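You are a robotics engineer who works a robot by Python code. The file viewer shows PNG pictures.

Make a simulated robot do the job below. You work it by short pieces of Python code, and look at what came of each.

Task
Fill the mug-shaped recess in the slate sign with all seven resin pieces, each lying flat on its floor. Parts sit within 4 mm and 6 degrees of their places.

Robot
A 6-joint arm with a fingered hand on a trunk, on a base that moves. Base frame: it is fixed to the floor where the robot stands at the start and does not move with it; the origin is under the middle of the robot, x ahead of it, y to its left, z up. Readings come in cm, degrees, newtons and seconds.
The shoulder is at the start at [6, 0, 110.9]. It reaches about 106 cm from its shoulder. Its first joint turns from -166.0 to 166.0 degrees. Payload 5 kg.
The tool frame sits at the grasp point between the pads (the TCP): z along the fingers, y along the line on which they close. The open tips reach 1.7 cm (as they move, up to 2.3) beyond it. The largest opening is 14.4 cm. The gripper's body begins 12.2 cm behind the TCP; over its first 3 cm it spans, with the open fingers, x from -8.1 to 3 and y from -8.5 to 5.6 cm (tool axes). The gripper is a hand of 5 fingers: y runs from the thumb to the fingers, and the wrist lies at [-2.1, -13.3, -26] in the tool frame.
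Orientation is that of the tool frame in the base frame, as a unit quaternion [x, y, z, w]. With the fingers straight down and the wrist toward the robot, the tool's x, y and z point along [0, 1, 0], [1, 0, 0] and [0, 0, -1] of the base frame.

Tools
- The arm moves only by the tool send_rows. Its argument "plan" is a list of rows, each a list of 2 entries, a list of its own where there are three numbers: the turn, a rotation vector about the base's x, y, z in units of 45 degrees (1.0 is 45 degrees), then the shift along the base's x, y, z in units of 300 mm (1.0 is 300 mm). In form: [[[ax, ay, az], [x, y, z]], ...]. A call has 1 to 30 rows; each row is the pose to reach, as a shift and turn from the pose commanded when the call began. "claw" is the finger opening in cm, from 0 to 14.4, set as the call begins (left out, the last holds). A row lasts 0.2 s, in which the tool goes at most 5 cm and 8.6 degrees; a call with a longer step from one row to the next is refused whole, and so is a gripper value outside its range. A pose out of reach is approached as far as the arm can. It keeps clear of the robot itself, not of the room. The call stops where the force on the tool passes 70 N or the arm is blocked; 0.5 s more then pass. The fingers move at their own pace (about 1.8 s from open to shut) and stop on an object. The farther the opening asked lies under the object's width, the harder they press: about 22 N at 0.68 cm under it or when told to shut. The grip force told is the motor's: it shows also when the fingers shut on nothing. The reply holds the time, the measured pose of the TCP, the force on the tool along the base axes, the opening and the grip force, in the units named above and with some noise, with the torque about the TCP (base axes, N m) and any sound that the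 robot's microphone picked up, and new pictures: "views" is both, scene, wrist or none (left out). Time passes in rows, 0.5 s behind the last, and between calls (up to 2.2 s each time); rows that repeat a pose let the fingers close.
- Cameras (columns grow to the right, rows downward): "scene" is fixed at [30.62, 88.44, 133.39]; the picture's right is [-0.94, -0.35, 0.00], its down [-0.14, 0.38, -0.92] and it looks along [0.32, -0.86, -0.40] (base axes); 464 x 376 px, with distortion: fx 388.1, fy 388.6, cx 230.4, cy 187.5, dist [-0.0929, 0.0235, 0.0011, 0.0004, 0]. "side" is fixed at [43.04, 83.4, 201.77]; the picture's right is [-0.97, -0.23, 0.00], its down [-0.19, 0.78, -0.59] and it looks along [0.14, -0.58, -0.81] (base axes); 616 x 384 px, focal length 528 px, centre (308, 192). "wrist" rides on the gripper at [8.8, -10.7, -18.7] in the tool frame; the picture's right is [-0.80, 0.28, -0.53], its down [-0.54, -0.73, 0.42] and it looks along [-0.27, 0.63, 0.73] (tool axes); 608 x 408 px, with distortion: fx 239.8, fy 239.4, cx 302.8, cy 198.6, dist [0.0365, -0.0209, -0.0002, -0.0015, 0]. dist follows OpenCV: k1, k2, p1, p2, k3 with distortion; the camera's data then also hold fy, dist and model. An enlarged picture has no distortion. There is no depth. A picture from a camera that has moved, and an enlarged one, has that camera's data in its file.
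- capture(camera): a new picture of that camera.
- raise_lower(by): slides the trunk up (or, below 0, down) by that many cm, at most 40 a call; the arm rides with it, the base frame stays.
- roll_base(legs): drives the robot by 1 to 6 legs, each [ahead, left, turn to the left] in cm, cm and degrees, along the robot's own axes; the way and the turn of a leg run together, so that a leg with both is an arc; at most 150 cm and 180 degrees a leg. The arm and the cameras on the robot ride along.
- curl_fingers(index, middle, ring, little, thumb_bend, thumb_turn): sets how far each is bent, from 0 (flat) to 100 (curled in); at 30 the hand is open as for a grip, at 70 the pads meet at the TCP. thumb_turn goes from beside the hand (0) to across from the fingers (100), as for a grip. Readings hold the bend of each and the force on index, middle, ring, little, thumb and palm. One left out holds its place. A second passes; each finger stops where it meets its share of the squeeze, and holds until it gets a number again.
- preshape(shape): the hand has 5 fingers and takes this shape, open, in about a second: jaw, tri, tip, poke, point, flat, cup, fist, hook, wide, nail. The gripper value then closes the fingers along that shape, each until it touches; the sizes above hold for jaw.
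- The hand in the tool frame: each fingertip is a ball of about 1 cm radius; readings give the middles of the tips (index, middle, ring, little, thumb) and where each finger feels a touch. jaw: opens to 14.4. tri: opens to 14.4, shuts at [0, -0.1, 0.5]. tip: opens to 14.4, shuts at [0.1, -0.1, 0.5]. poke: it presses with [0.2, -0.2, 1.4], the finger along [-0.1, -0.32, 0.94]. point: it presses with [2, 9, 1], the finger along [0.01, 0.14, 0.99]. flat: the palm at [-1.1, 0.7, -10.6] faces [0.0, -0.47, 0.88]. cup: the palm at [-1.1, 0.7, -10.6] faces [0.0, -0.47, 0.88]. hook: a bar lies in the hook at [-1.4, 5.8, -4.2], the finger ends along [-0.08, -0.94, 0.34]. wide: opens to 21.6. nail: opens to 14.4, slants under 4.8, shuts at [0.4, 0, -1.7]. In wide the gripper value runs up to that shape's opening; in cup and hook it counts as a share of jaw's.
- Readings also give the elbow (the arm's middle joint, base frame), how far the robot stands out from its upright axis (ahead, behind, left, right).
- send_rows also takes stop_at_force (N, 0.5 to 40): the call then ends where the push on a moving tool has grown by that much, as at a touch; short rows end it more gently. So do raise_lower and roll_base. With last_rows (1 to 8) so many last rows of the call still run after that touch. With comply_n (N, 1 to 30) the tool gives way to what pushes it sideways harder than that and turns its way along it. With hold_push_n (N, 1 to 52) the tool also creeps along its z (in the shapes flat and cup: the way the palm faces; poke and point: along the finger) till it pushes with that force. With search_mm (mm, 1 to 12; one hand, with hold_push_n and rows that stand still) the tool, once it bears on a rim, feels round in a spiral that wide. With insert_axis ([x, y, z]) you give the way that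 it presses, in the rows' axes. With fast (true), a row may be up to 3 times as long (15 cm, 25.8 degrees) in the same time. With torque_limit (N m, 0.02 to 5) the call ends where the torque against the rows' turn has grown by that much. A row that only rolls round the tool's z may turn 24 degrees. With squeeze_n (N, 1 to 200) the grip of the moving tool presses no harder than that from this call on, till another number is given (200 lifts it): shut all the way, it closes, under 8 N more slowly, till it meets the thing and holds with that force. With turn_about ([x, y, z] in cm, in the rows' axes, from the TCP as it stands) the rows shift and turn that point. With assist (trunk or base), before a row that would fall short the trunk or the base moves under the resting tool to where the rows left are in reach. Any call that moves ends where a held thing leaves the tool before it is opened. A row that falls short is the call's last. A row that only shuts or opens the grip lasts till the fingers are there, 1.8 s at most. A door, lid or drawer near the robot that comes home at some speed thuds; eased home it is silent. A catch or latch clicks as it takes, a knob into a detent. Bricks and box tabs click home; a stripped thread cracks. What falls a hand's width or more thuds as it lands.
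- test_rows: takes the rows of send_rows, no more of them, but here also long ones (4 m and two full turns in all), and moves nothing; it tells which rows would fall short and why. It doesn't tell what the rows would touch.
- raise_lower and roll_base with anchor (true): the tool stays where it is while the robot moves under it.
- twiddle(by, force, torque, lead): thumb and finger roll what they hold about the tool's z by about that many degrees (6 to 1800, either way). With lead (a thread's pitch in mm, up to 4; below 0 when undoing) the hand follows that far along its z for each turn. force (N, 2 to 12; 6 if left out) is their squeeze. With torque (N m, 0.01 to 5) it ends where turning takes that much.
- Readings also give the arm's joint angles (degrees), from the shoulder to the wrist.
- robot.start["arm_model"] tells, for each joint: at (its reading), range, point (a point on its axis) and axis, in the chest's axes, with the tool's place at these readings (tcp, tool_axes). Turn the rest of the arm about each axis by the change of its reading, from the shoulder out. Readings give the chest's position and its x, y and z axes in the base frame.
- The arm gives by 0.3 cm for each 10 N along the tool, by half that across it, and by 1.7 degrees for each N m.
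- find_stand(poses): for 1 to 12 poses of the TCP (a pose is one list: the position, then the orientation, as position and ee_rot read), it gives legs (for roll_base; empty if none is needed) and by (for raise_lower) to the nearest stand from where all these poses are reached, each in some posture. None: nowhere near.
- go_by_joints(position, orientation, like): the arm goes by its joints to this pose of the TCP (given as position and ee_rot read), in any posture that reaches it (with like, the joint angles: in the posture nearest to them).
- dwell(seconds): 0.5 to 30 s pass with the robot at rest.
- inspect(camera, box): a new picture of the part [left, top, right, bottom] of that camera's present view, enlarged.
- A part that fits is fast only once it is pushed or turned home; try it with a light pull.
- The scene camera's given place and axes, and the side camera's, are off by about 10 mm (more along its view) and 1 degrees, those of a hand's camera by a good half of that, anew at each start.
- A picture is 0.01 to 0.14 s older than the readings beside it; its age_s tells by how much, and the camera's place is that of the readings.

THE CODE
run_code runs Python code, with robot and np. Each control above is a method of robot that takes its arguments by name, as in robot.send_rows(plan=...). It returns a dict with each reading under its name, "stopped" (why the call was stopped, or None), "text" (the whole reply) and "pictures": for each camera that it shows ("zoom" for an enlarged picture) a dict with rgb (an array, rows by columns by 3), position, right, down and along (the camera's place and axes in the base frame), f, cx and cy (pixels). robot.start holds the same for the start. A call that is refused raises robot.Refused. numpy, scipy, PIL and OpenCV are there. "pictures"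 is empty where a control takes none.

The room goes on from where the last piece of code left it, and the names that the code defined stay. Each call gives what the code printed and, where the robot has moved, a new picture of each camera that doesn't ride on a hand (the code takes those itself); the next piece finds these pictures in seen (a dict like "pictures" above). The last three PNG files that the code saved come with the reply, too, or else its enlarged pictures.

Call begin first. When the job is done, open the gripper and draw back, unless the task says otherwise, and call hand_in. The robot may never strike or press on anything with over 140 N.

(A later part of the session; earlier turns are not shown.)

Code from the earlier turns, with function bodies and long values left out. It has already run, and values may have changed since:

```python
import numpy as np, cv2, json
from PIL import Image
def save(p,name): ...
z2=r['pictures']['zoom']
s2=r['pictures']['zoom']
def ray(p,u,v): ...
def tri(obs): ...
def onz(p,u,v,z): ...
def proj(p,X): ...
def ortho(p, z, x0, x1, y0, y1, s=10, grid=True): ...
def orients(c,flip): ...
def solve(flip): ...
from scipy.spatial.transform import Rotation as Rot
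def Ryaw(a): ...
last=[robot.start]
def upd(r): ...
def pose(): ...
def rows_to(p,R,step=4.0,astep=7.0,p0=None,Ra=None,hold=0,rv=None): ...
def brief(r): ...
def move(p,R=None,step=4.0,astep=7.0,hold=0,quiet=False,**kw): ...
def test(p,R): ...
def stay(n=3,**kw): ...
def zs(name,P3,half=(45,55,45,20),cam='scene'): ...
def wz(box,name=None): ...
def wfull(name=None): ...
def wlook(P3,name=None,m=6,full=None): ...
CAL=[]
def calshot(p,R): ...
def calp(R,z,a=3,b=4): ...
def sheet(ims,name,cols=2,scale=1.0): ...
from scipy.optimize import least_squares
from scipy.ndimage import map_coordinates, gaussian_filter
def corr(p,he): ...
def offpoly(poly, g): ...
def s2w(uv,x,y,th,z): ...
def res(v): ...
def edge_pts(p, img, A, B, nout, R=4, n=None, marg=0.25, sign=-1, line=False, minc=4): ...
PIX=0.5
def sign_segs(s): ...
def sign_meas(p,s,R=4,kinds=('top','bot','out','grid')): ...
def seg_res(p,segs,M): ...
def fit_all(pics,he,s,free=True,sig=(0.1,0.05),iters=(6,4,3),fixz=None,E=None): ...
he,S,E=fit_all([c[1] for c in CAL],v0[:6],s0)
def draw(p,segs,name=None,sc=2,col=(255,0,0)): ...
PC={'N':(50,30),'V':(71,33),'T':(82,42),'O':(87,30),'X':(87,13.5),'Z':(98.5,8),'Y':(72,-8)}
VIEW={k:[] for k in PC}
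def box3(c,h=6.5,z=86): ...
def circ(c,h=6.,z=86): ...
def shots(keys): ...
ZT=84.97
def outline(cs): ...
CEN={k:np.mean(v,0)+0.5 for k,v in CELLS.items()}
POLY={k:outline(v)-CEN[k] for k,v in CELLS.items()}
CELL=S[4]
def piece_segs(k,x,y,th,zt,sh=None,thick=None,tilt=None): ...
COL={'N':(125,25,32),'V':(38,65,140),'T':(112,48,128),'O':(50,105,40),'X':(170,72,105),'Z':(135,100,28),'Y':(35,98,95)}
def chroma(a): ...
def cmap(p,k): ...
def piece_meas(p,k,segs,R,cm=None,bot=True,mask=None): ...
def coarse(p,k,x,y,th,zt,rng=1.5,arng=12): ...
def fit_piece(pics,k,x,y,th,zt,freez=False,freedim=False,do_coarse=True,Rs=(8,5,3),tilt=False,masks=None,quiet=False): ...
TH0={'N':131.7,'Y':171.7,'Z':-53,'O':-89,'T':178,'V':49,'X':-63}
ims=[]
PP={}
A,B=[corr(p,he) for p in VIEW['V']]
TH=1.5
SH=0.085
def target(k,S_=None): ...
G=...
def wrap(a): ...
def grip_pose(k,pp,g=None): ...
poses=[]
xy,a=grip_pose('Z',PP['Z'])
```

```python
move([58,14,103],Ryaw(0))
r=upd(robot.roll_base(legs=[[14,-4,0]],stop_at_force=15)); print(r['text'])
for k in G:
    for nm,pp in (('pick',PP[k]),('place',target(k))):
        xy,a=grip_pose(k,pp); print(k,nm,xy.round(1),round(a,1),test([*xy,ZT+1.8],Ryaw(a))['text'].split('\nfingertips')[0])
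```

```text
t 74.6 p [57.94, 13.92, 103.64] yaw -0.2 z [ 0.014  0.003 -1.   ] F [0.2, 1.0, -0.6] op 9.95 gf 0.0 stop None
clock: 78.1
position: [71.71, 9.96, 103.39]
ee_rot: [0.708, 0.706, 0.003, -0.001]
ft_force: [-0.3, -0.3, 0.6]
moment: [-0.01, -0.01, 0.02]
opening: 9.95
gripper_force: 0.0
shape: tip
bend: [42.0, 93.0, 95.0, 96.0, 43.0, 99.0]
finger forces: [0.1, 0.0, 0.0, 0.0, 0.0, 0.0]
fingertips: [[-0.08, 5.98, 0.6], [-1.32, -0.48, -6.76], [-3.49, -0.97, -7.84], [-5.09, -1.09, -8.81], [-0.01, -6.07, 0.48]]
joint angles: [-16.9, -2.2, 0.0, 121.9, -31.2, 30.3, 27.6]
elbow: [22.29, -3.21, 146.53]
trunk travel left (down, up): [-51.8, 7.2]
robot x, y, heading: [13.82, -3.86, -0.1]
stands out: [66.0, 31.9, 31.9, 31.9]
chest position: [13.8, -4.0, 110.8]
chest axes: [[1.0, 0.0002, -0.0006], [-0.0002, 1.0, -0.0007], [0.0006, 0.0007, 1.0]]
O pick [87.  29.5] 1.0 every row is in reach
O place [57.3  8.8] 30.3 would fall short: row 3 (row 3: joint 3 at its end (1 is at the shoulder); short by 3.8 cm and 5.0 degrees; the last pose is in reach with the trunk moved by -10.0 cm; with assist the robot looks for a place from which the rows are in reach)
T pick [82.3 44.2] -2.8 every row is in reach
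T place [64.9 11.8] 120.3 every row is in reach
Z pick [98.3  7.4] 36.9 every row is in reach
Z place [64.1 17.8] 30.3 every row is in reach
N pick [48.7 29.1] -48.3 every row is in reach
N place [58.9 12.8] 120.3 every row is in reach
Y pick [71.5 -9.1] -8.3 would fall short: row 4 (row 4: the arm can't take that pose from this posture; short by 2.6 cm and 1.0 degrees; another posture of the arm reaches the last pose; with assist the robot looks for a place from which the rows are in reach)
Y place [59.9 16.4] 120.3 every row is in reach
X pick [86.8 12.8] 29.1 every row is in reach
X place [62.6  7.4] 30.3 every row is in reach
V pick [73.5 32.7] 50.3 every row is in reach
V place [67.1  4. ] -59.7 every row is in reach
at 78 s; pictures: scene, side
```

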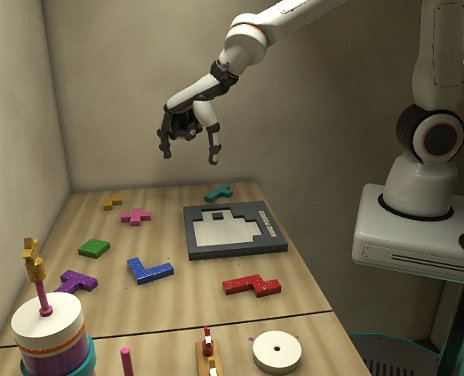

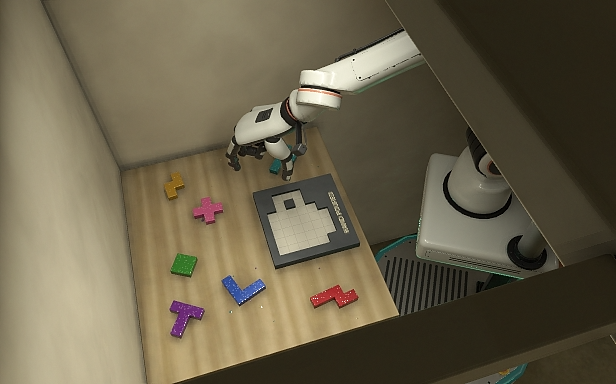

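```python
r=upd(robot.raise_lower(by=-12,anchor=True)); brief(r); print(r['joint angles'],r['elbow'],r['chest position'])
for k in G:
    for nm,pp in (('pick',PP[k]),('place',target(k))):
        xy,a=grip_pose(k,pp); print(k,nm,xy.round(1),round(a,1),test([*xy,ZT+1.8],Ryaw(a))['text'].split('\nfingertips')[0])
```

```text
t 80.3 p [71.87, 10.07, 103.51] yaw -0.2 z [ 0.003  0.006 -1.   ] F [-0.8, 0.6, 1.5] op 9.95 gf 0.0 stop None
[-17.0, -7.5, 0.0, 110.1, -28.1, 49.2, 12.5] [18.9, -4.46, 134.55] [13.92, -4.01, 99.04]
O pick [87.  29.5] 1.0 every row is in reach
O place [57.3  8.8] 30.3 every row is in reach
T pick [82.3 44.2] -2.8 every row is in reach
T place [64.9 11.8] 120.3 every row is in reach
Z pick [98.3  7.4] 36.9 every row is in reach
Z place [64.1 17.8] 30.3 every row is in reach
N pick [48.7 29.1] -48.3 every row is in reach
N place [58.9 12.8] 120.3 every row is in reach
Y pick [71.5 -9.1] -8.3 every row is in reach
Y place [59.9 16.4] 120.3 every row is in reach
X pick [86.8 12.8] 29.1 every row is in reach
X place [62.6  7.4] 30.3 every row is in reach
V pick [73.5 32.7] 50.3 every row is in reach
V place [67.1  4. ] -59.7 every row is in reach
at 80 s; pictures: scene, side
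```

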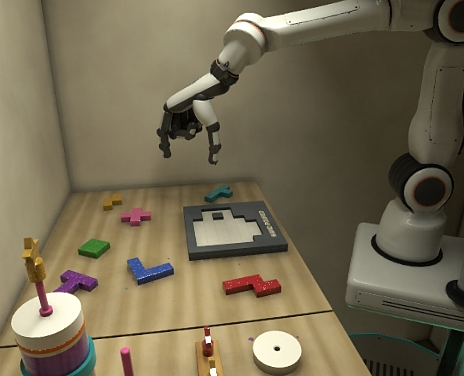

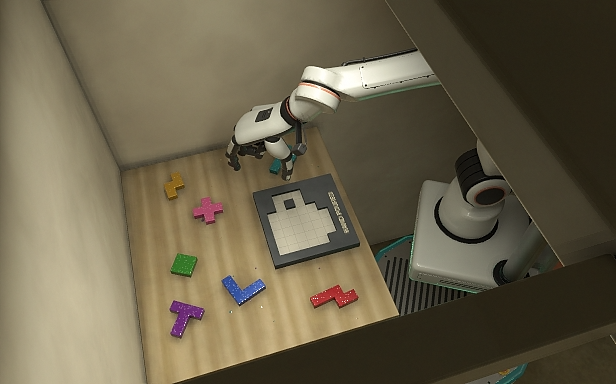

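```python
def err(p,R):
    p0,Ra=pose(); return np.array(p)-p0,(R*Ra.inv()).as_rotvec(degrees=True)
def fine(p,R,n=4,tol=0.025,atol=0.12,verbose=False,**kw):
    for i in range(n):
        d,rv=err(p,R)
        if verbose: print('  err',d.round(3),rv.round(2))
        if abs(d).max()<tol and abs(rv).max()<atol: break
        r=move(p,R,hold=1,quiet=True,**kw)
        if r['stopped']: print(r['stopped']); break
    d,rv=err(p,R); print('fine',i,d.round(3),rv.round(2))
stay(3,claw=7); upd(robot.preshape(shape='tri')); stay(5,claw=7.2)
xy,a=grip_pose('O',PP['O'])
move([*xy,ZT+9],Ryaw(a),hold=1)
fine([*xy,ZT+9],Ryaw(a),n=6,verbose=True)
for i in range(3): brief(upd(robot.dwell(seconds=0.5)))
f=wfull('f.png'); z=wlook(circ(PC['O']),'a.png',full=corr(f,he),m=0)
v=fit_piece([corr(z,he)],'O',*PP['O'],ZT+TH)
```

```text
t 87.4 p [86.55, 29.41, 93.85] yaw 0.6 z [ 0.    -0.006 -1.   ] F [1.1, -1.3, 0.1] op 7.07 gf 0.0 stop None
  err [0.484 0.122 0.12 ] [0.32 0.   0.39]
  err [-0.106 -0.198 -0.11 ] [-0.33  0.16 -0.26]
  err [0.004 0.122 0.02 ] [-0.24  0.08  0.39]
  err [-0.036 -0.208 -0.02 ] [ 0.57 -0.24 -0.26]
  err [ 0.024  0.182 -0.02 ] [-0.08 -0.08 -0.26]
  err [-0.076 -0.088  0.06 ] [-0.17  0.32  0.23]
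fine 5 [-0.126  0.002 -0.1  ] [ 0.08 -0.08  0.23]
t 91.9 p [87.15, 29.52, 94.03] yaw 0.8 z [-0.001 -0.001 -1.   ] F [0.3, -0.1, -0.3] op 7.07 gf 0.1 stop None
t 92.4 p [87.15, 29.52, 94.03] yaw 0.8 z [-0.001 -0.001 -1.   ] F [0.5, 0.1, -0.5] op 7.07 gf 0.0 stop None
t 92.9 p [87.15, 29.52, 94.03] yaw 0.8 z [-0.001 -0.001 -1.   ] F [0.9, -0.2, 0.6] op 7.07 gf 0.1 stop None
O [ 86.938  29.538 -89.166  86.47    0.085   1.5     0.      0.   ] n 57 med 0.48
at 93 s; pictures: scene, side, f.png, a.png
```

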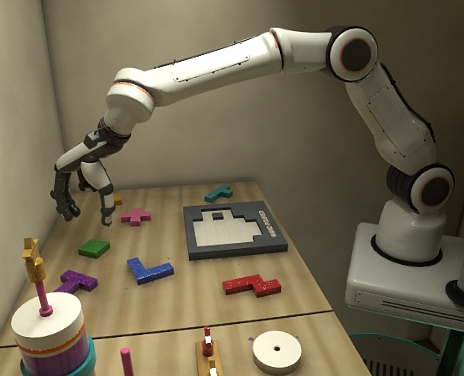

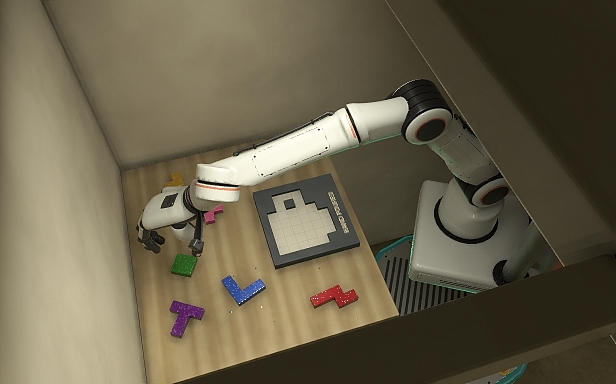

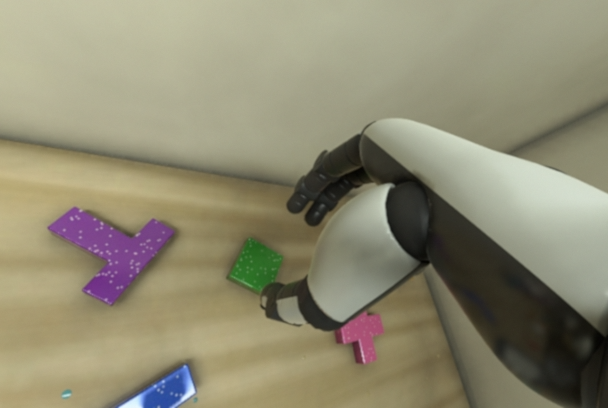

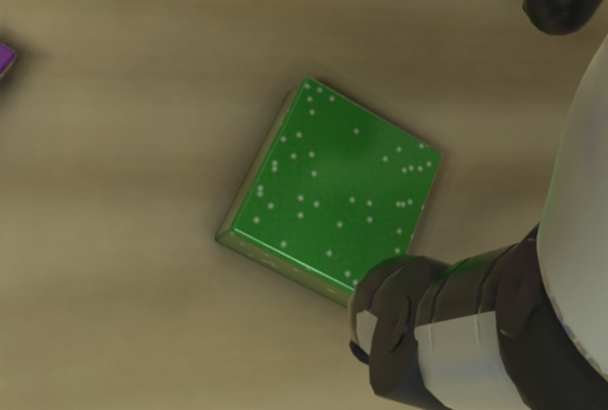

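```python
def step(d,rv=(0,0,0),n=1,hold=1,**kw):
    rows=[[[float(x)*k/n/45 for x in rv],[float(x)*k/n/30 for x in d]] for k in range(1,n+1)]
    return upd(robot.send_rows(plan=rows+[rows[-1]]*hold,**kw))
pa,Ra=pose()
def rel():
    p,R=pose(); return (p-pa).round(2),(R*Ra.inv()).as_rotvec(degrees=True).round(2),last[0]['joint angles'],last[0]['chest position']
for i in range(3): step([0,0,0]); print('zero',*rel())
for i in range(6): step([0.05,0,0]); print('+x',*rel())
for i in range(6): step([-0.05,0,0]); print('-x',*rel())
for i in range(5): step([0,0.05,0]); print('+y',*rel())
for i in range(5): step([0,-0.05,0]); print('-y',*rel())
for i in range(4): step([0,0,-0.3]); print('-z',*rel())
```

```text
zero [0. 0. 0.] [0. 0. 0.] [-30.0, 31.1, 0.0, 74.2, -38.5, 51.5, 29.0] [13.97, -3.8, 99.21]
zero [0. 0. 0.] [0. 0. 0.] [-30.0, 31.1, 0.0, 74.2, -38.5, 51.5, 28.9] [13.97, -3.8, 99.21]
zero [0. 0. 0.] [0. 0. 0.] [-30.0, 31.1, 0.0, 74.2, -38.5, 51.5, 28.9] [13.97, -3.8, 99.21]
+x [0. 0. 0.] [0. 0. 0.] [-30.0, 31.1, 0.0, 74.2, -38.5, 51.5, 28.9] [13.97, -3.8, 99.21]
+x [0.21 0.07 0.01] [-0.    0.16 -0.  ] [-29.9, 31.4, 0.0, 73.9, -38.4, 51.5, 28.8] [13.98, -3.8, 99.21]
+x [0.2  0.06 0.02] [0. 0. 0.] [-29.9, 31.4, 0.0, 73.9, -38.4, 51.5, 28.8] [13.97, -3.8, 99.21]
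+x [ 0.24  0.03 -0.02] [-0.    0.16 -0.  ] [-29.9, 31.4, 0.0, 73.9, -38.4, 51.5, 28.8] [13.98, -3.8, 99.21]
+x [ 0.2  -0.02  0.07] [0. 0. 0.] [-29.8, 31.4, 0.0, 73.8, -38.3, 51.6, 28.6] [13.97, -3.8, 99.21]
+x [ 0.37 -0.1  -0.07] [-0.    0.16 -0.  ] [-29.8, 31.6, 0.0, 73.7, -38.4, 51.6, 28.6] [13.98, -3.8, 99.21]
-x [ 0.38 -0.11 -0.06] [0. 0. 0.] [-29.8, 31.6, 0.0, 73.7, -38.3, 51.5, 28.7] [13.97, -3.8, 99.21]
-x [0.2  0.11 0.04] [ 0.08  0.08 -0.16] [-29.9, 31.4, 0.0, 73.9, -38.4, 51.5, 28.9] [13.97, -3.8, 99.21]
-x [0.2  0.11 0.04] [0. 0. 0.] [-29.9, 31.5, 0.0, 73.9, -38.4, 51.5, 28.8] [13.97, -3.8, 99.21]
-x [0.2  0.11 0.03] [0. 0. 0.] [-29.9, 31.5, 0.0, 73.9, -38.4, 51.5, 28.8] [13.97, -3.8, 99.21]
-x [0.2  0.11 0.03] [0. 0. 0.] [-29.9, 31.5, 0.0, 73.9, -38.4, 51.5, 28.8] [13.97, -3.8, 99.21]
-x [-0.01  0.1  -0.13] [-0.   -0.   -0.16] [-29.9, 31.3, 0.0, 74.1, -38.5, 51.4, 29.0] [13.97, -3.8, 99.21]
+y [-0.01  0.1  -0.12] [0. 0. 0.] [-29.9, 31.4, 0.0, 74.1, -38.5, 51.4, 29.0] [13.97, -3.8, 99.21]
+y [-0.08  0.08  0.02] [0. 0. 0.] [-30.0, 31.2, 0.0, 74.2, -38.5, 51.4, 29.0] [13.97, -3.8, 99.21]
+y [0.07 0.11 0.11] [0. 0. 0.] [-30.1, 31.3, 0.0, 74.0, -38.6, 51.6, 29.0] [13.97, -3.8, 99.21]
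+y [0.01 0.19 0.09] [-0.    0.16 -0.  ] [-30.1, 31.4, 0.0, 73.9, -38.6, 51.7, 29.0] [13.97, -3.8, 99.21]
+y [ 0.    0.35 -0.04] [-0.    0.16 -0.  ] [-30.2, 31.5, 0.0, 73.8, -38.6, 51.7, 29.1] [13.97, -3.8, 99.21]
-y [ 0.    0.35 -0.03] [0. 0. 0.] [-30.2, 31.5, 0.0, 73.8, -38.6, 51.7, 29.1] [13.97, -3.8, 99.21]
-y [0.04 0.23 0.09] [0. 0. 0.] [-30.1, 31.3, 0.0, 73.9, -38.6, 51.6, 29.0] [13.97, -3.8, 99.21]
-y [-0.02  0.14 -0.09] [-0.    0.16 -0.  ] [-30.0, 31.4, 0.0, 73.8, -38.5, 51.6, 28.9] [13.98, -3.8, 99.21]
-y [-0.01  0.14 -0.08] [0. 0. 0.] [-30.0, 31.4, 0.0, 73.8, -38.5, 51.6, 28.9] [13.97, -3.8, 99.21]
-y [0.03 0.03 0.01] [0. 0. 0.] [-30.0, 31.3, 0.0, 74.1, -38.5, 51.4, 29.0] [13.97, -3.8, 99.21]
-z [ 0.2   0.05 -0.38] [-0.    0.16 -0.  ] [-29.9, 31.5, 0.0, 74.3, -38.4, 51.0, 29.2] [13.98, -3.8, 99.21]
-z [ 0.11 -0.01 -0.56] [0. 0. 0.] [-29.9, 31.5, 0.0, 74.6, -38.5, 50.7, 29.5] [13.97, -3.8, 99.21]
-z [ 0.21  0.07 -0.97] [0. 0. 0.] [-29.9, 31.7, 0.0, 74.8, -38.6, 50.3, 29.9] [13.97, -3.8, 99.21]
-z [ 0.08  0.02 -1.11] [0. 0. 0.] [-30.0, 31.7, 0.0, 75.2, -38.7, 49.9, 30.3] [13.97, -3.8, 99.21]
at 109 s; pictures: scene, side
```

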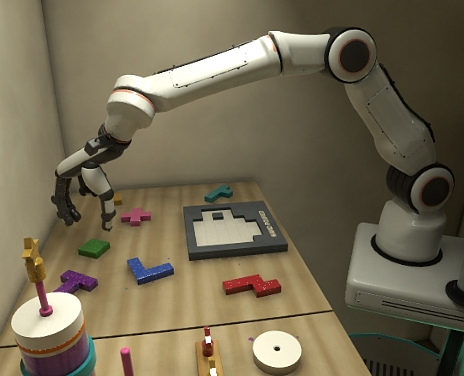

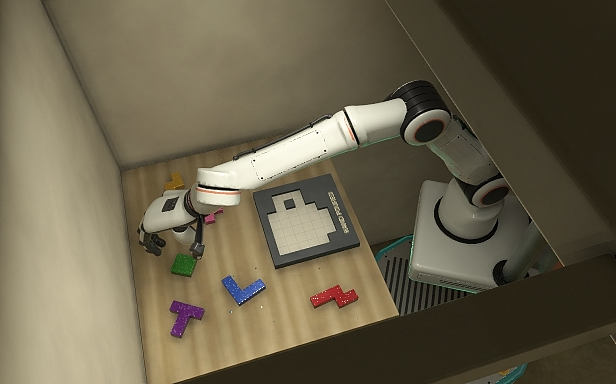

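```python
def fine(p,R,n=8,tol=0.06,ztol=0.12,atol=0.3,gain=0.7,verbose=False,**kw):
    for i in range(n+1):
        d,rv=err(p,R)
        if verbose: print('  err',d.round(3),rv.round(2))
        if (np.linalg.norm(d[:2])<tol and abs(d[2])<ztol and abs(rv).max()<atol) or i==n: break
        g=1.0 if np.linalg.norm(d)>0.5 else gain
        r=step(d*g,rv*g,n=int(max(1,np.ceil(np.linalg.norm(d)/3),np.ceil(np.linalg.norm(rv)/6))),hold=0,**kw)
        if r['stopped']: print(r['stopped']); break
    print('fine',i,d.round(3),rv.round(2))
PP['O']=np.array([86.98,29.53,-89.0])
xy,a=grip_pose('O',PP['O'])
move([*xy,ZT+4.6],Ryaw(a),step=2); fine([*xy,ZT+4.6],Ryaw(a),tol=0.1)
z=wlook(circ(PC['O']),'a.png',m=0)
r=step([0,0,-3.6],n=18,hold=0,stop_at_force=2); print(r['text'])
z=wlook(circ(PC['O']),'b.png',m=0)
zs('c.png',[*xy,ZT+1],half=(30,30,30,18));
```

```text
t 109.7 p [86.95, 29.48, 89.57] yaw 1.3 z [-0.004 -0.001 -1.   ] F [-0.5, 0.1, -1.1] op 7.07 gf 0.0 stop None
fine 0 [0.03 0.05 0.  ] [ 0.08 -0.24 -0.3 ]
clock: 113.5
position: [86.93, 29.6, 86.82]
ee_rot: [0.699, 0.715, -0.002, 0.001]
ft_force: [-0.1, -0.6, 1.5]
moment: [-0.04, -0.08, 0.02]
opening: 7.17
gripper_force: 0.1
shape: tri
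bend: [50.0, 50.0, 95.0, 96.0, 50.0, 100.0]
finger forces: [0.0, 2.0, 0.0, 0.0, 0.0, 0.0]
fingertips: [[1.26, 4.54, 0.55], [-1.34, 4.6, 0.63], [-3.52, -0.99, -7.87], [-5.2, -1.19, -8.84], [0.01, -4.72, 0.36]]
touch: [-, [-1.8, 4.35, 1.7], -, -, -]
joint angles: [-30.0, 34.1, 0.0, 80.3, -40.4, 41.8, 37.5]
elbow: [39.89, 7.69, 126.31]
joints allow a turn about the tool's z of: [70.0, -20.0]
trunk travel left (down, up): [-40.0, 19.0]
robot x, y, heading: [13.81, -3.85, -0.1]
stands out: [82.6, 31.9, 43.8, 31.9]
chest position: [13.96, -3.8, 99.21]
chest axes: [[1.0, 0.0002, -0.0012], [-0.0003, 1.0, -0.0013], [0.0012, 0.0013, 1.0]]
stopped in row 16: the force on the tool changed by as much as was asked; the commanded pose now lies on the row's line, as far along as the tool got
at 113 s; pictures: scene, side, a.png, b.png, c.png
```

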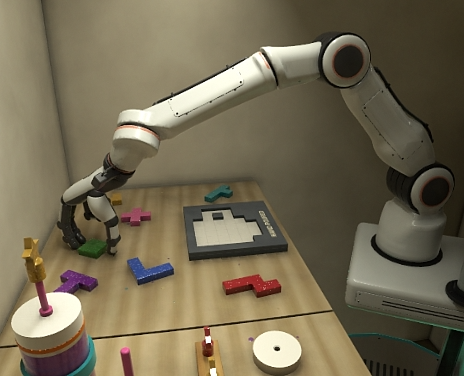

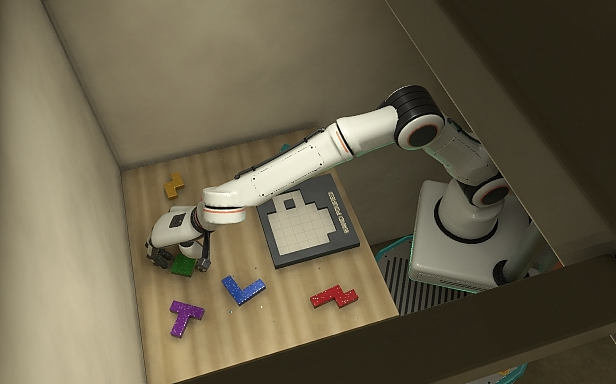

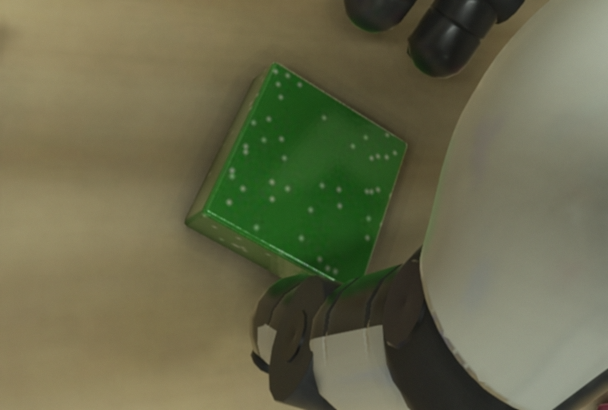

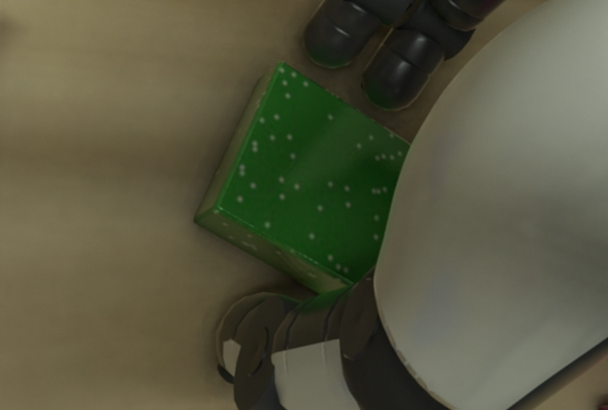

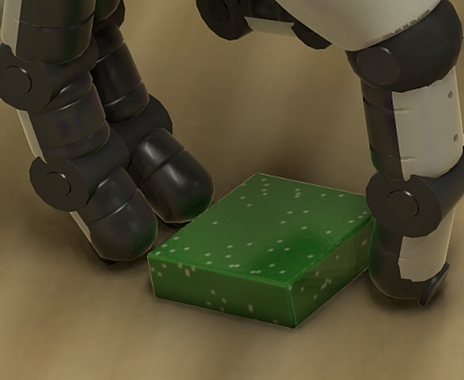

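```python
def hand(r): print('  op',r['opening'],'ff',r['finger forces'],'tips',[r['fingertips'][i] for i in (0,1,4)],'touch',r.get('touch'))
Rx=pose()[1].as_matrix()[:,0]
r=step([0,0,0.08],rv=-Rx*0+np.array([0,-1.2,0]),hold=1); brief(r); hand(r)
r=stay(8,claw=0,squeeze_n=6); brief(r); hand(r)
r=stay(4); brief(r); hand(r)
za=wlook(circ(PC['O']),'a.png',m=0)
r=step([0,0,1.5],n=3,hold=2); brief(r); hand(r)
zb=wlook(circ(PC['O'],z=87.5),'b.png',m=0)
zs('c.png',[*xy,ZT+2],half=(30,30,30,18));
```

```text
t 114.1 p [86.74, 29.5, 86.86] yaw 1.3 z [ 0.021  0.004 -1.   ] F [0.9, 0.5, 1.6] op 7.22 gf 0.0 stop None
  op 7.22 ff [0.1, 0.1, 0.0, 0.0, 0.8, 0.0] tips [[1.26, 4.54, 0.55], [-1.11, 4.68, 0.55], [0.01, -4.72, 0.36]] touch [None, None, None, None, [0.51, -5.31, 1.69]]
t 117.1 p [86.73, 29.51, 86.84] yaw 1.3 z [ 0.018  0.004 -1.   ] F [-0.5, 0.1, 1.3] op 4.62 gf 6.3 stop None
  op 4.62 ff [3.3, 2.5, 0.0, 0.0, 7.0, 0.0] tips [[1.33, 2.98, 0.64], [-1.36, 3.1, 0.48], [0.0, -3.82, 0.41]] touch [[1.22, 2.15, 0.49], [-1.3, 2.34, 0.5], None, None, [0.06, -3.04, 0.62]]
t 118.0 p [86.74, 29.51, 86.84] yaw 1.3 z [ 0.018  0.004 -1.   ] F [-0.5, 0.4, 0.1] op 4.62 gf 6.3 stop None
  op 4.62 ff [3.2, 2.5, 0.1, 0.0, 7.0, 0.0] tips [[1.33, 2.98, 0.64], [-1.36, 3.1, 0.48], [0.0, -3.82, 0.41]] touch [[1.16, 2.19, 0.53], [-1.32, 2.28, 0.53], None, None, [0.14, -3.09, 0.74]]
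t 119.1 p [86.97, 29.49, 88.36] yaw 1.3 z [ 0.02   0.003 -1.   ] F [-0.4, -0.2, -0.6] op 4.61 gf 5.6 stop None
  op 4.61 ff [3.4, 2.5, 0.1, 0.0, 6.2, 0.0] tips [[1.33, 2.98, 0.64], [-1.36, 3.1, 0.48], [0.0, -3.82, 0.41]] touch [[1.26, 2.22, 0.49], [-1.36, 2.28, 0.49], None, None, [-0.14, -2.97, 0.38]]
at 119 s; pictures: scene, side, a.png, b.png, c.png
```

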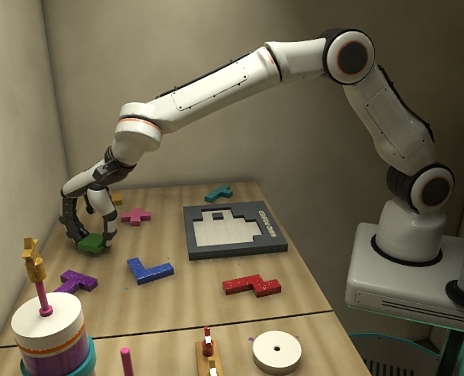

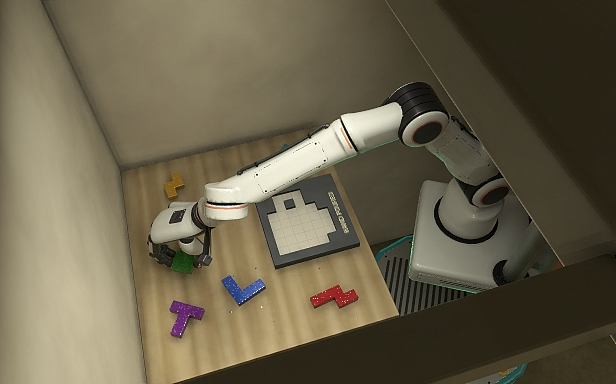

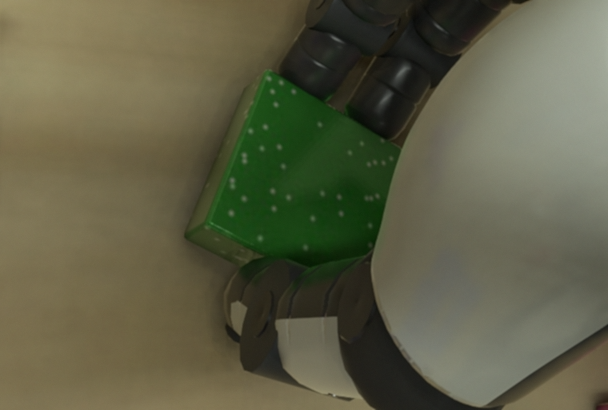

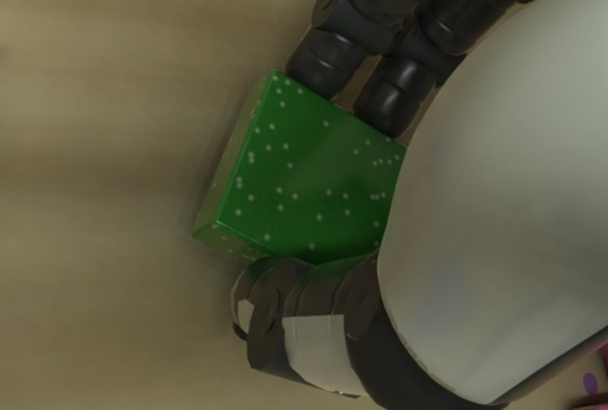

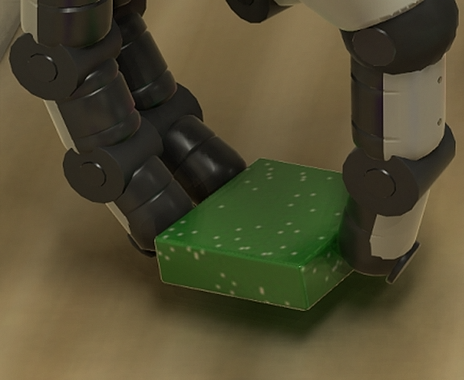

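```python
from scipy.ndimage import maximum_filter
from scipy.spatial import cKDTree
def dots(p,k,center,thr=5):
    a=p['rgb'].astype(np.float32); ch={'N':1,'V':0,'T':1,'O':2,'X':1,'Z':2,'Y':0}[k]
    g=a[...,ch]; dist=np.dot(np.array(center)-p['position'],p['along']); s=max(0.8,0.05*p['f']/dist)
    d=gaussian_filter(g,s)-gaussian_filter(g,2*s)
    cm=cv2.medianBlur(cmap(p,k).astype(np.uint8),int(6*s)//2*2+3)
    m=(d==maximum_filter(d,int(2*s)*2+1))&(d>thr)&(cm>25); m[:3]=m[-3:]=False; m[:,:3]=m[:,-3:]=False
    out=[]
    for i,j in zip(*np.nonzero(m)):
        hxx=d[i,j+1]+d[i,j-1]-2*d[i,j]; hyy=d[i+1,j]+d[i-1,j]-2*d[i,j]; hxy=(d[i+1,j+1]+d[i-1,j-1]-d[i+1,j-1]-d[i-1,j+1])/4
        det=hxx*hyy-hxy**2
        if det<=0 or (hxx+hyy)**2/det>7: continue
        o=-np.linalg.solve([[hxx,hxy],[hxy,hyy]],[(d[i,j+1]-d[i,j-1])/2,(d[i+1,j]-d[i-1,j])/2])
        out.append([j+o[0]+PIX,i+o[1]+PIX])
    return np.array(out).reshape(-1,2)
def w2s(X,x,y,th):
    t=np.radians(th); U=np.array([np.cos(t),np.sin(t)]); V=np.array([np.sin(t),-np.cos(t)]); q=np.atleast_2d(X)[:,:2]-[x,y]
    return np.c_[q@U,q@V]
DM={}
def dotmap(p,k,v):
    D=dots(p,k,[v[0],v[1],v[3]]); X=np.array([onz(p,*d,v[3]) for d in D]); q=w2s(X,*v[:3])
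    poly=offpoly(POLY[k]*CELL,-SH-0.13).astype(np.float32)
    return np.array([a for a in q if cv2.pointPolygonTest(poly,(float(a[0]),float(a[1])),False)>0])
def dots3(k,u):
    X=s2w(DM[k],*u[:4]); X[:,2]+=(X[:,0]-u[0])*u[4]+(X[:,1]-u[1])*u[5]; return X
def fit_dots(pics,k,u0,free=(0,1,2),rng=0.8,arng=6,quiet=False,prior=None):
    # u = x,y,th,ztop,slope x,slope y
    u=np.array(list(u0)+[0,0],float)[:6]; Ds=[dots(p,k,u[[0,1,3]]) for p in pics]; free=list(free)
    p=pics[0]; q=w2s(np.array([onz(p,*d,u[3]) for d in Ds[0]]),u[0],u[1],90.); best=None
    for a in np.arange(u[2]-arng,u[2]+arng+.01,0.75):
        m=w2s(s2w(DM[k],0,0,a,0),0,0,90.); df=(q[:,None]-m[None]).reshape(-1,2); df=df[np.linalg.norm(df,axis=1)<rng]
        if len(df)==0: continue
        sc=np.exp(-((df[:,None]-df[None])**2).sum(-1)/0.06**2).sum(1); i=sc.argmax()
        if best is None or sc[i]>best[0]: best=(sc[i],a,df[i])
    u[2]=best[1]; u[:2]=s2w(best[2],u[0],u[1],90.,0)[0,:2]
    for tol in (0.13,0.08,0.05):
        Ms=[]
        for p,D in zip(pics,Ds):
            if len(D)==0: Ms.append((np.zeros(0,bool),D)); continue
            sc=p['f']/np.dot(u[[0,1,3]]-p['position'],p['along']); dd,ii=cKDTree(D).query(proj(p,dots3(k,u))); ok=dd<max(tol*sc,1.5); Ms.append((ok,D[ii[ok]]))
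        def res(w):
            v=u.copy(); v[free]=w; X=dots3(k,v)
            return np.concatenate([(proj(p,X[ok])-m).ravel() for p,(ok,m) in zip(pics,Ms) if len(m)])
        f=least_squares(res,u[free],loss='cauchy',f_scale=0.6); u[free]=f.x
    if not quiet: print(k,'dots',u.round(3),'n',[len(m) for ok,m in Ms],'of',len(DM[k]),'med %.2f'%np.median(abs(f.fun)))
    return u
p=corr(VIEW['O'][0],he); v=fit_piece([p],'O',*PP['O'],ZT+TH,freez=True); DM['O']=dotmap(p,'O',v)
for pp,zz in ((VIEW['O'][1],0),(z,0),(za,0),(zb,1.5)):
    fit_dots([corr(pp,he)],'O',[*PP['O'],ZT+TH+zz]); fit_dots([corr(pp,he)],'O',[*PP['O'],ZT+TH+zz],free=(0,1,2,3)); fit_dots([corr(pp,he)],'O',[*PP['O'],ZT+TH+zz],free=range(6)); print(pp['tcp'])
```

```text
O [ 86.917  29.57  -88.938  86.508   0.085   1.5     0.      0.   ] n 48 med 0.08
O dots [ 87.     29.678 -89.088  86.47    0.      0.   ] n [40] of 43 med 0.09
O dots [ 86.994  29.671 -89.088  86.484   0.      0.   ] n [40] of 43 med 0.08
O dots [ 86.982  29.657 -89.09   86.51   -0.001  -0.003] n [40] of 43 med 0.04
[82.9   4.96 99.6 ]
O dots [ 87.047  29.373 -88.94   86.47    0.      0.   ] n [38] of 43 med 0.54
O dots [ 86.882  29.484 -89.025  86.764   0.      0.   ] n [39] of 43 med 0.04
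O dots [ 86.884  29.482 -89.042  86.76    0.     -0.001] n [39] of 43 med 0.03
[86.93 29.6  86.82]
O dots [ 86.616  29.501 -87.003  86.47    0.      0.   ] n [34] of 43 med 0.52
O dots [ 86.439  29.614 -87.011  86.783   0.      0.   ] n [34] of 43 med 0.08
O dots [ 86.446  29.609 -86.956  86.767   0.005   0.003] n [34] of 43 med 0.04
[86.74 29.51 86.84]
O dots [ 86.747  29.335 -86.858  87.97    0.      0.   ] n [34] of 43 med 0.58
O dots [ 86.571  29.447 -86.847  88.279   0.      0.   ] n [34] of 43 med 0.11
O dots [ 86.587  29.437 -86.784  88.25    0.008   0.003] n [34] of 43 med 0.03
[86.97 29.49 88.36]
at 119 s; pictures: none, as the robot has not moved
```

```python
def fit_cam(pics,s,e0=None,Rs=(6,4,3),sig=(1,1),masks=None,kinds=('top','bot','out','grid'),quiet=False,filt=None):
    e=np.zeros(6) if e0 is None else np.array(e0,float); segs=sign_segs(s); e00=e.copy()
    for R in Rs:
        Ms=[sign_meas(corr(p,e),s,R,kinds) for p in pics]
        if filt: Ms=[filt(corr(p,e),segs,M) for p,M in zip(pics,Ms)]
        def res(v):
            r=np.concatenate([seg_res(corr(p,v),segs,M) for p,M in zip(pics,Ms) if M]); c=R/8
            return np.r_[np.sign(r)*np.sqrt(np.log1p((r/c)**2))*c,(v-e00)[:3]/sig[0]*0.3,(v-e00)[3:]/sig[1]*0.3]
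        f=least_squares(res,e,x_scale='jac'); e=f.x
    if not quiet: print('cam',e.round(3),'n',len(f.fun),'med %.2f'%np.median(abs(f.fun)))
    return e
S1=S.copy(); S1[4:]*=2.6/S[4]; S1[3]=87.3
pics=[c[1] for c in CAL]; n=len(pics)
Ms=[sign_meas(corr(corr(p,he),e),S,3) for p,e in zip(pics,E)]
def res(v):
    h=v[:6]; ss=v[6:17]; EE=v[17:].reshape(n,6); segs=sign_segs(ss)
    r=np.concatenate([seg_res(corr(corr(p,h),e),segs,M) for p,e,M in zip(pics,EE,Ms)]); r=np.sign(r)*np.sqrt(np.log1p((r/0.5)**2))*0.5
    return np.r_[r,h[:3]/0.6,h[3:]/0.6,(EE[:,:3]/0.1).ravel(),(EE[:,3:]/0.06).ravel(),(ss[3]-87.3)/0.05,(ss[4]-2.6)/0.0005]
f_=least_squares(res,np.r_[he,S,E.ravel()],x_scale='jac',max_nfev=30)
he,S,E=f_.x[:6],f_.x[6:17],f_.x[17:].reshape(n,6); print(he.round(3),S.round(3)); print(E.round(3))
CELL=2.6
C=[corr(corr(c[1],he),e) for c,e in zip(CAL,E)]
print(tri([(C[0],78.5,170.5),(C[1],194.5,92.5),(C[2],248,42.5),(C[3],332.5,7.5),(C[4],186,112.5),(C[5],79,373.5)]))
ZT=85.13
# rough poses of the fixed cameras from the sign's corners
T4=s2w(np.array([(S[7],S[9]),(S[8],S[9]),(S[8],S[10]),(S[7],S[10])]),*S[:4])
EC={}
for nm,p,uv in (('side',z2,[(211,338),(140,104),(390,43),(484,263)]),('scene',s2,[(65,290),(48,124),(332,103),(420,256)])):
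    EC[nm]=least_squares(lambda e:np.r_[(proj(corr(p,e),T4)-np.array(uv)).ravel(),e*0.7],np.zeros(6)).x
    EC[nm]=fit_cam([p],S,EC[nm]); draw(corr(p,EC[nm]),sign_segs(S),nm+'.png')
```

```text
[0.134 0.613 0.135 0.673 0.456 0.179] [ 64.583  22.127 -59.724  87.3     2.6     0.019   0.751  -2.397  20.623  -2.005  20.116]
[[-0.012  0.067 -0.016 -0.016  0.027  0.052]
 [ 0.063 -0.041  0.054  0.003 -0.046 -0.015]
 [ 0.003 -0.    -0.073  0.014  0.064 -0.019]
 [ 0.002 -0.009  0.077 -0.031 -0.012  0.027]
 [ 0.026 -0.026  0.06  -0.    -0.046 -0.015]
 [-0.024  0.032 -0.052  0.033  0.023  0.065]
 [-0.053 -0.006 -0.047  0.006 -0.005 -0.093]]
(array([54.7 , 22.35, 85.14]), array([0.01, 0.03, 0.02, 0.02, 0.02, 0.02]))
cam [-0.386  0.402  0.441 -0.617 -0.647  0.684] n 763 med 0.18
cam [ 0.495 -0.479 -0.087 -0.86   0.333  0.982] n 685 med 0.15
at 119 s; pictures: side.png, scene.png
```

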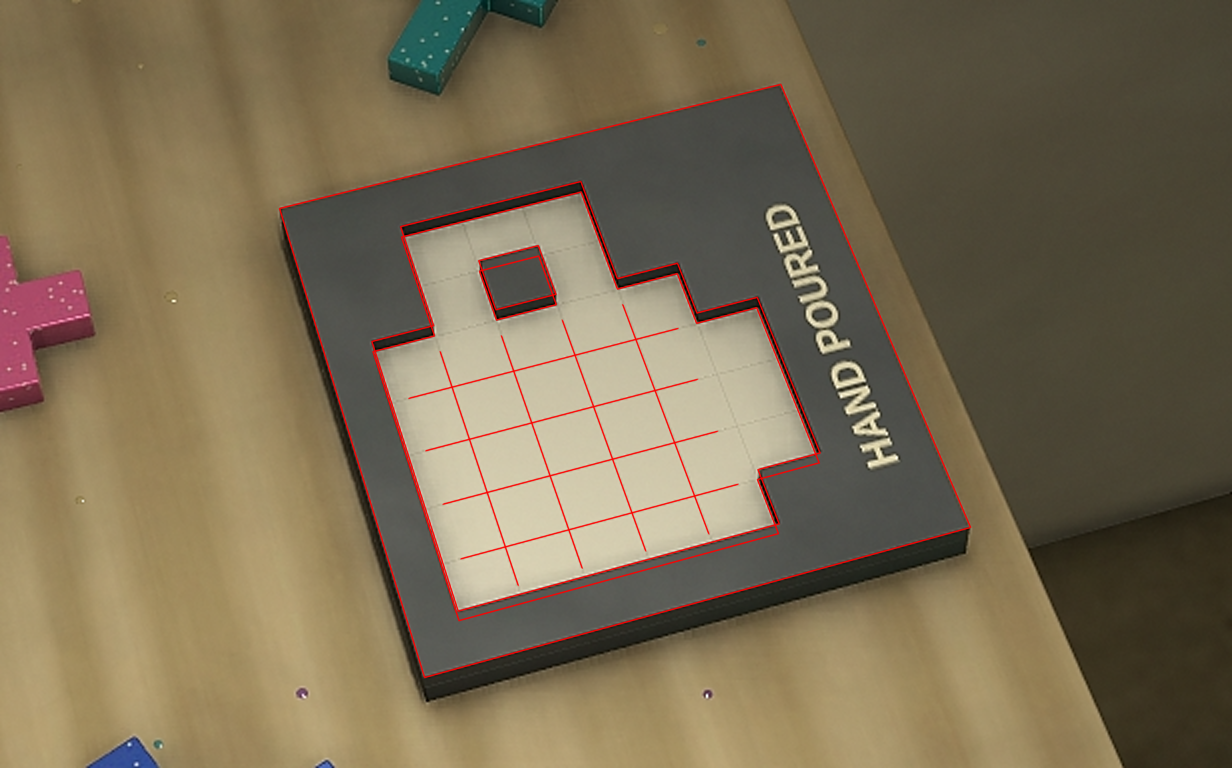

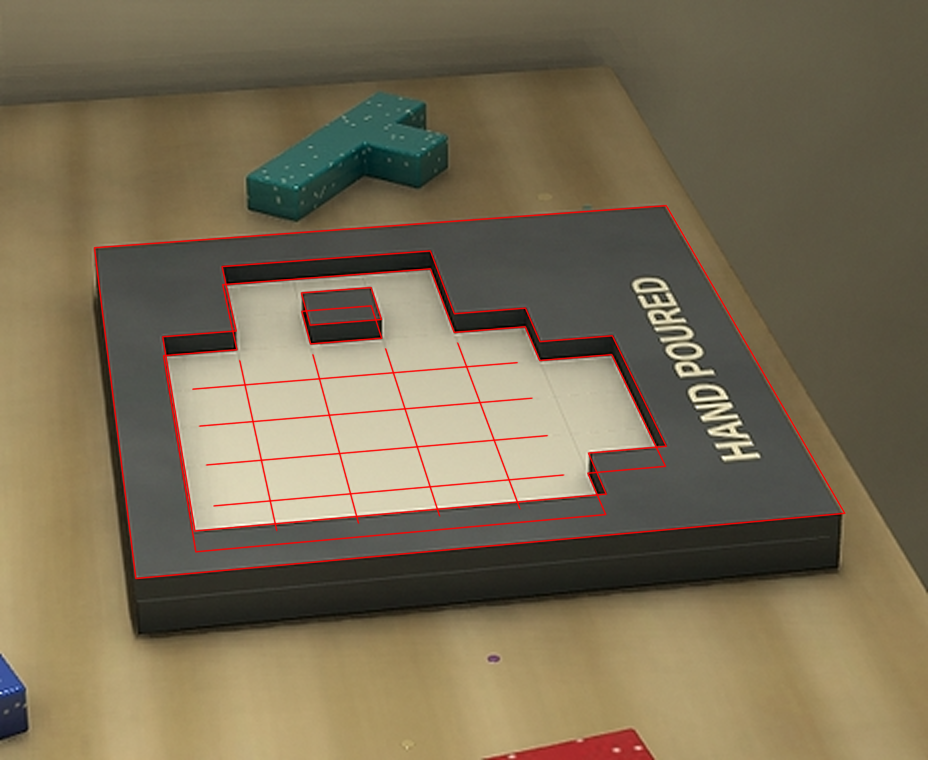

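```python
ZS=S[3]; ZF=S[3]-S[6]
def u2T(u):
    n=np.array([-u[4],-u[5],1.]); n/=np.linalg.norm(n); t=np.radians(u[2]); U=np.array([np.cos(t),np.sin(t),0]); U[2]=U[0]*u[4]+U[1]*u[5]; U/=np.linalg.norm(U)
    T=np.eye(4); T[:3,0]=U; T[:3,2]=-n; T[:3,1]=np.cross(-n,U); T[:3,3]=[u[0],u[1],u[3]]; return T
def T2u(T):
    n=-T[:3,2]; return np.array([T[0,3],T[1,3],np.degrees(np.arctan2(T[1,0],T[0,0])),T[2,3],-n[0]/n[2],-n[1]/n[2]])
def Tt(p=None,R=None):
    if p is None: p,R=pose()
    T=np.eye(4); T[:3,:3]=R.as_matrix(); T[:3,3]=p; return T
def T2p(T): return T[:3,3],Rot.from_matrix(T[:3,:3])
def goal(k,zbot,off=(0,0)):
    t=target(k); xy=s2w(np.array(off,float),t[0],t[1],t[2],0)[0]; return np.array([xy[0],xy[1],t[2],zbot+TH,0,0])
def offs(k,u):
    t=target(k); d=w2s(np.array([[u[0],u[1]]]),*t)[0]
    return 'du %.1f dv %.1f mm, dth %.2f, bottom over floor %.1f mm, slopes %.1f %.1f deg'%(d[0]*10,d[1]*10,wrap(u[2]-t[2]),(u[3]-TH-ZF)*10,np.degrees(u[4]),np.degrees(u[5]))
p=corr(VIEW['O'][0],he); v=fit_piece([p],'O',*PP['O'],ZT+TH,freez=True); DM['O']=dotmap(p,'O',v)
u=fit_dots([corr(zb,he)],'O',[*PP['O'],ZT+TH+1.5],free=range(6))
HELD=np.linalg.inv(Tt(zb['tcp'],zb['R']))@u2T(u); print(HELD.round(3))
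def tcp_for(u): return T2p(u2T(u)@np.linalg.inv(HELD))
def held_u(): return T2u(Tt()@HELD)
step([0,0,5],n=3)
p,R=tcp_for(goal('O',ZS+5)); move(p,R,step=3,astep=5,hold=1); hand(last[0])
p,R=tcp_for(goal('O',ZS+1.0)); move(p,R,step=1.5,hold=1); fine(p,R,tol=0.1,ztol=0.2)
def fzoom(cam,P3,m=3):
    base=corr(robot.start['pictures'][cam],EC[cam]); uv=proj(base,P3)
    b=[uv[:,0].min()-m,uv[:,1].min()-m,uv[:,0].max()+m,uv[:,1].max()+m]
    return corr(robot.inspect(camera=cam,box=[float(x) for x in b])['pictures']['zoom'],EC[cam])
def pbox(k,u,m=0.4): 
    T=s2w(offpoly(POLY[k]*CELL,m),*u[:4]); return np.r_[T,T-[0,0,TH+0.8]]
u=held_u(); f=wfull(); F=corr(f,he)
wide=wlook(T4,'a.png',full=F,m=4); near=wlook(pbox('O',u),'b.png',full=F,m=4)
sc=fzoom('scene',pbox('O',u)); sd=fzoom('side',pbox('O',u)); sheet([sc['rgb'],sd['rgb']],'c.png')
print(offs('O',u))
```

```text
O [ 86.868  29.579 -88.931  86.674   0.085   1.5     0.      0.   ] n 48 med 0.08
O dots [ 86.566  29.46  -86.778  88.34    0.007   0.003] n [34] of 43 med 0.04
[[-0.999 -0.034 -0.    -0.021]
 [ 0.034 -0.999 -0.012 -0.405]
 [ 0.    -0.012  1.     0.012]
 [ 0.     0.     0.     1.   ]]
t 121.6 p [80.07, 24.64, 93.47] yaw 7.5 z [ 0.027  0.003 -1.   ] F [-0.6, 0.2, -0.6] op 3.27 gf 0.1 stop stopped in row 5: the held thing left the tool; the commanded pose is now the measured one
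  op 3.27 ff [0.1, 0.0, 0.1, 0.1, 0.1, 0.1] tips [[1.23, 2.34, 0.56], [-1.32, 2.51, 0.67], [0.02, -3.01, 0.42]] touch None
t 126.6 p [57.68, 9.3, 90.06] yaw 28.4 z [ 0.008  0.009 -1.   ] F [0.0, -0.5, 0.4] op 0.0 gf 6.4 stop None
fine 8 [ 0.035  0.036 -0.113] [0.05 0.23 0.36]
du 0.1 dv 0.5 mm, dth -0.36, bottom over floor 18.6 mm, slopes 0.2 -0.0 deg
at 131 s; pictures: scene, side, a.png, b.png, c.png
```

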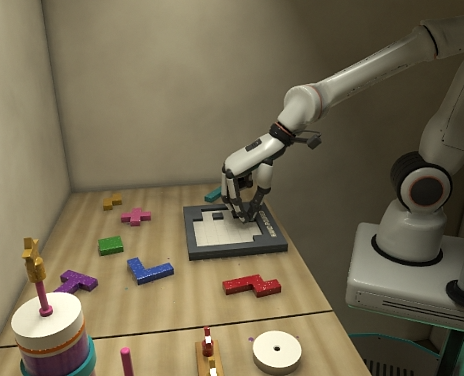

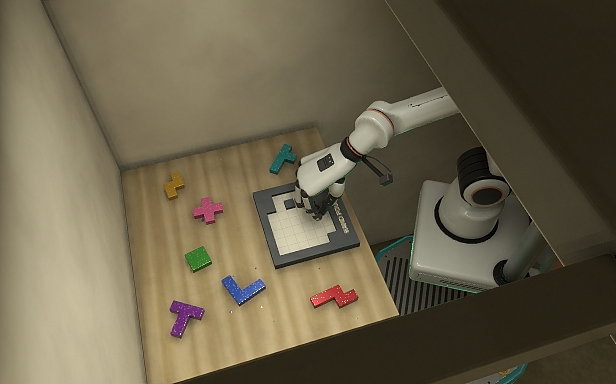

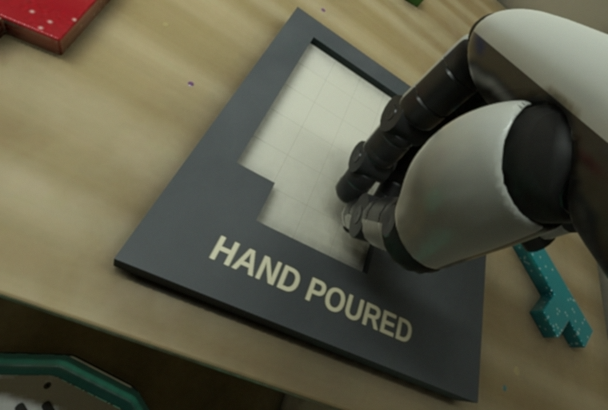

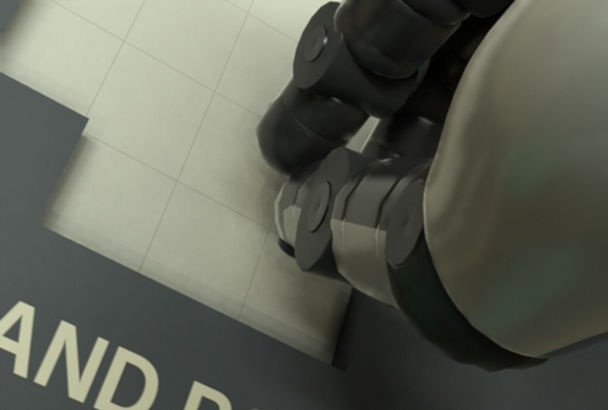

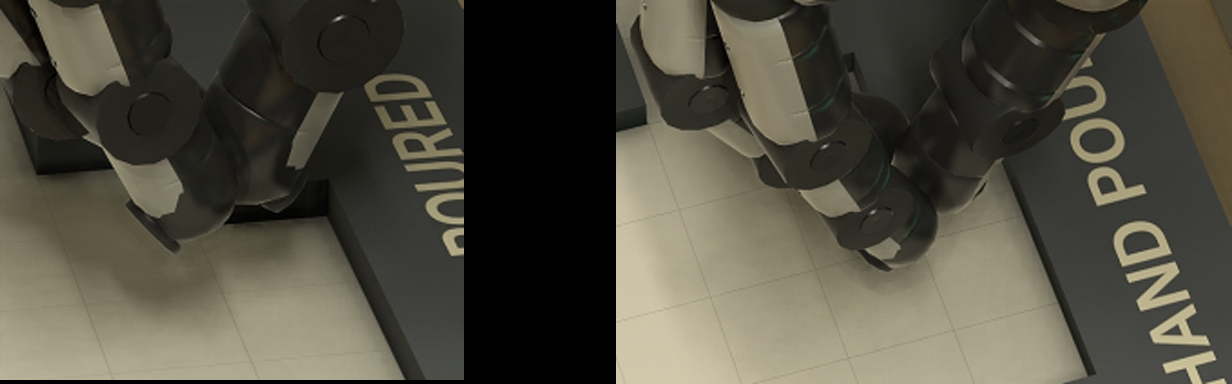

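```python
class Halt(Exception): pass
def chk(r):
    if r['stopped'] and 'left the tool' in r['stopped']: brief(r); raise Halt(r['stopped'])
    return r
def upd(r):
    if 'position' in r: last[0]=r
    for ln in r.get('text','').split('\n'):
        if 'sound' in ln or 'heard' in ln: print('!!',ln)
    return chk(r)
step([0,0,7],n=3); stay(5,claw=7.2)
PC['O']=(83.5,28.5)
move([83,24,ZT+10],Ryaw(10),hold=2)
z=wlook(circ(PC['O']),'a.png',full=corr(wfull(),he),m=0)
Image.fromarray(ortho(corr(z,he),ZT+TH,77,90,22,35,35)).save('b.png')
```

```text
t 136.4 p [82.64, 24.1, 95.44] yaw 10.3 z [-0.006  0.002 -1.   ] F [0.0, -0.5, 0.4] op 7.25 gf 0.1 stop None
at 136 s; pictures: scene, side, a.png, b.png
```

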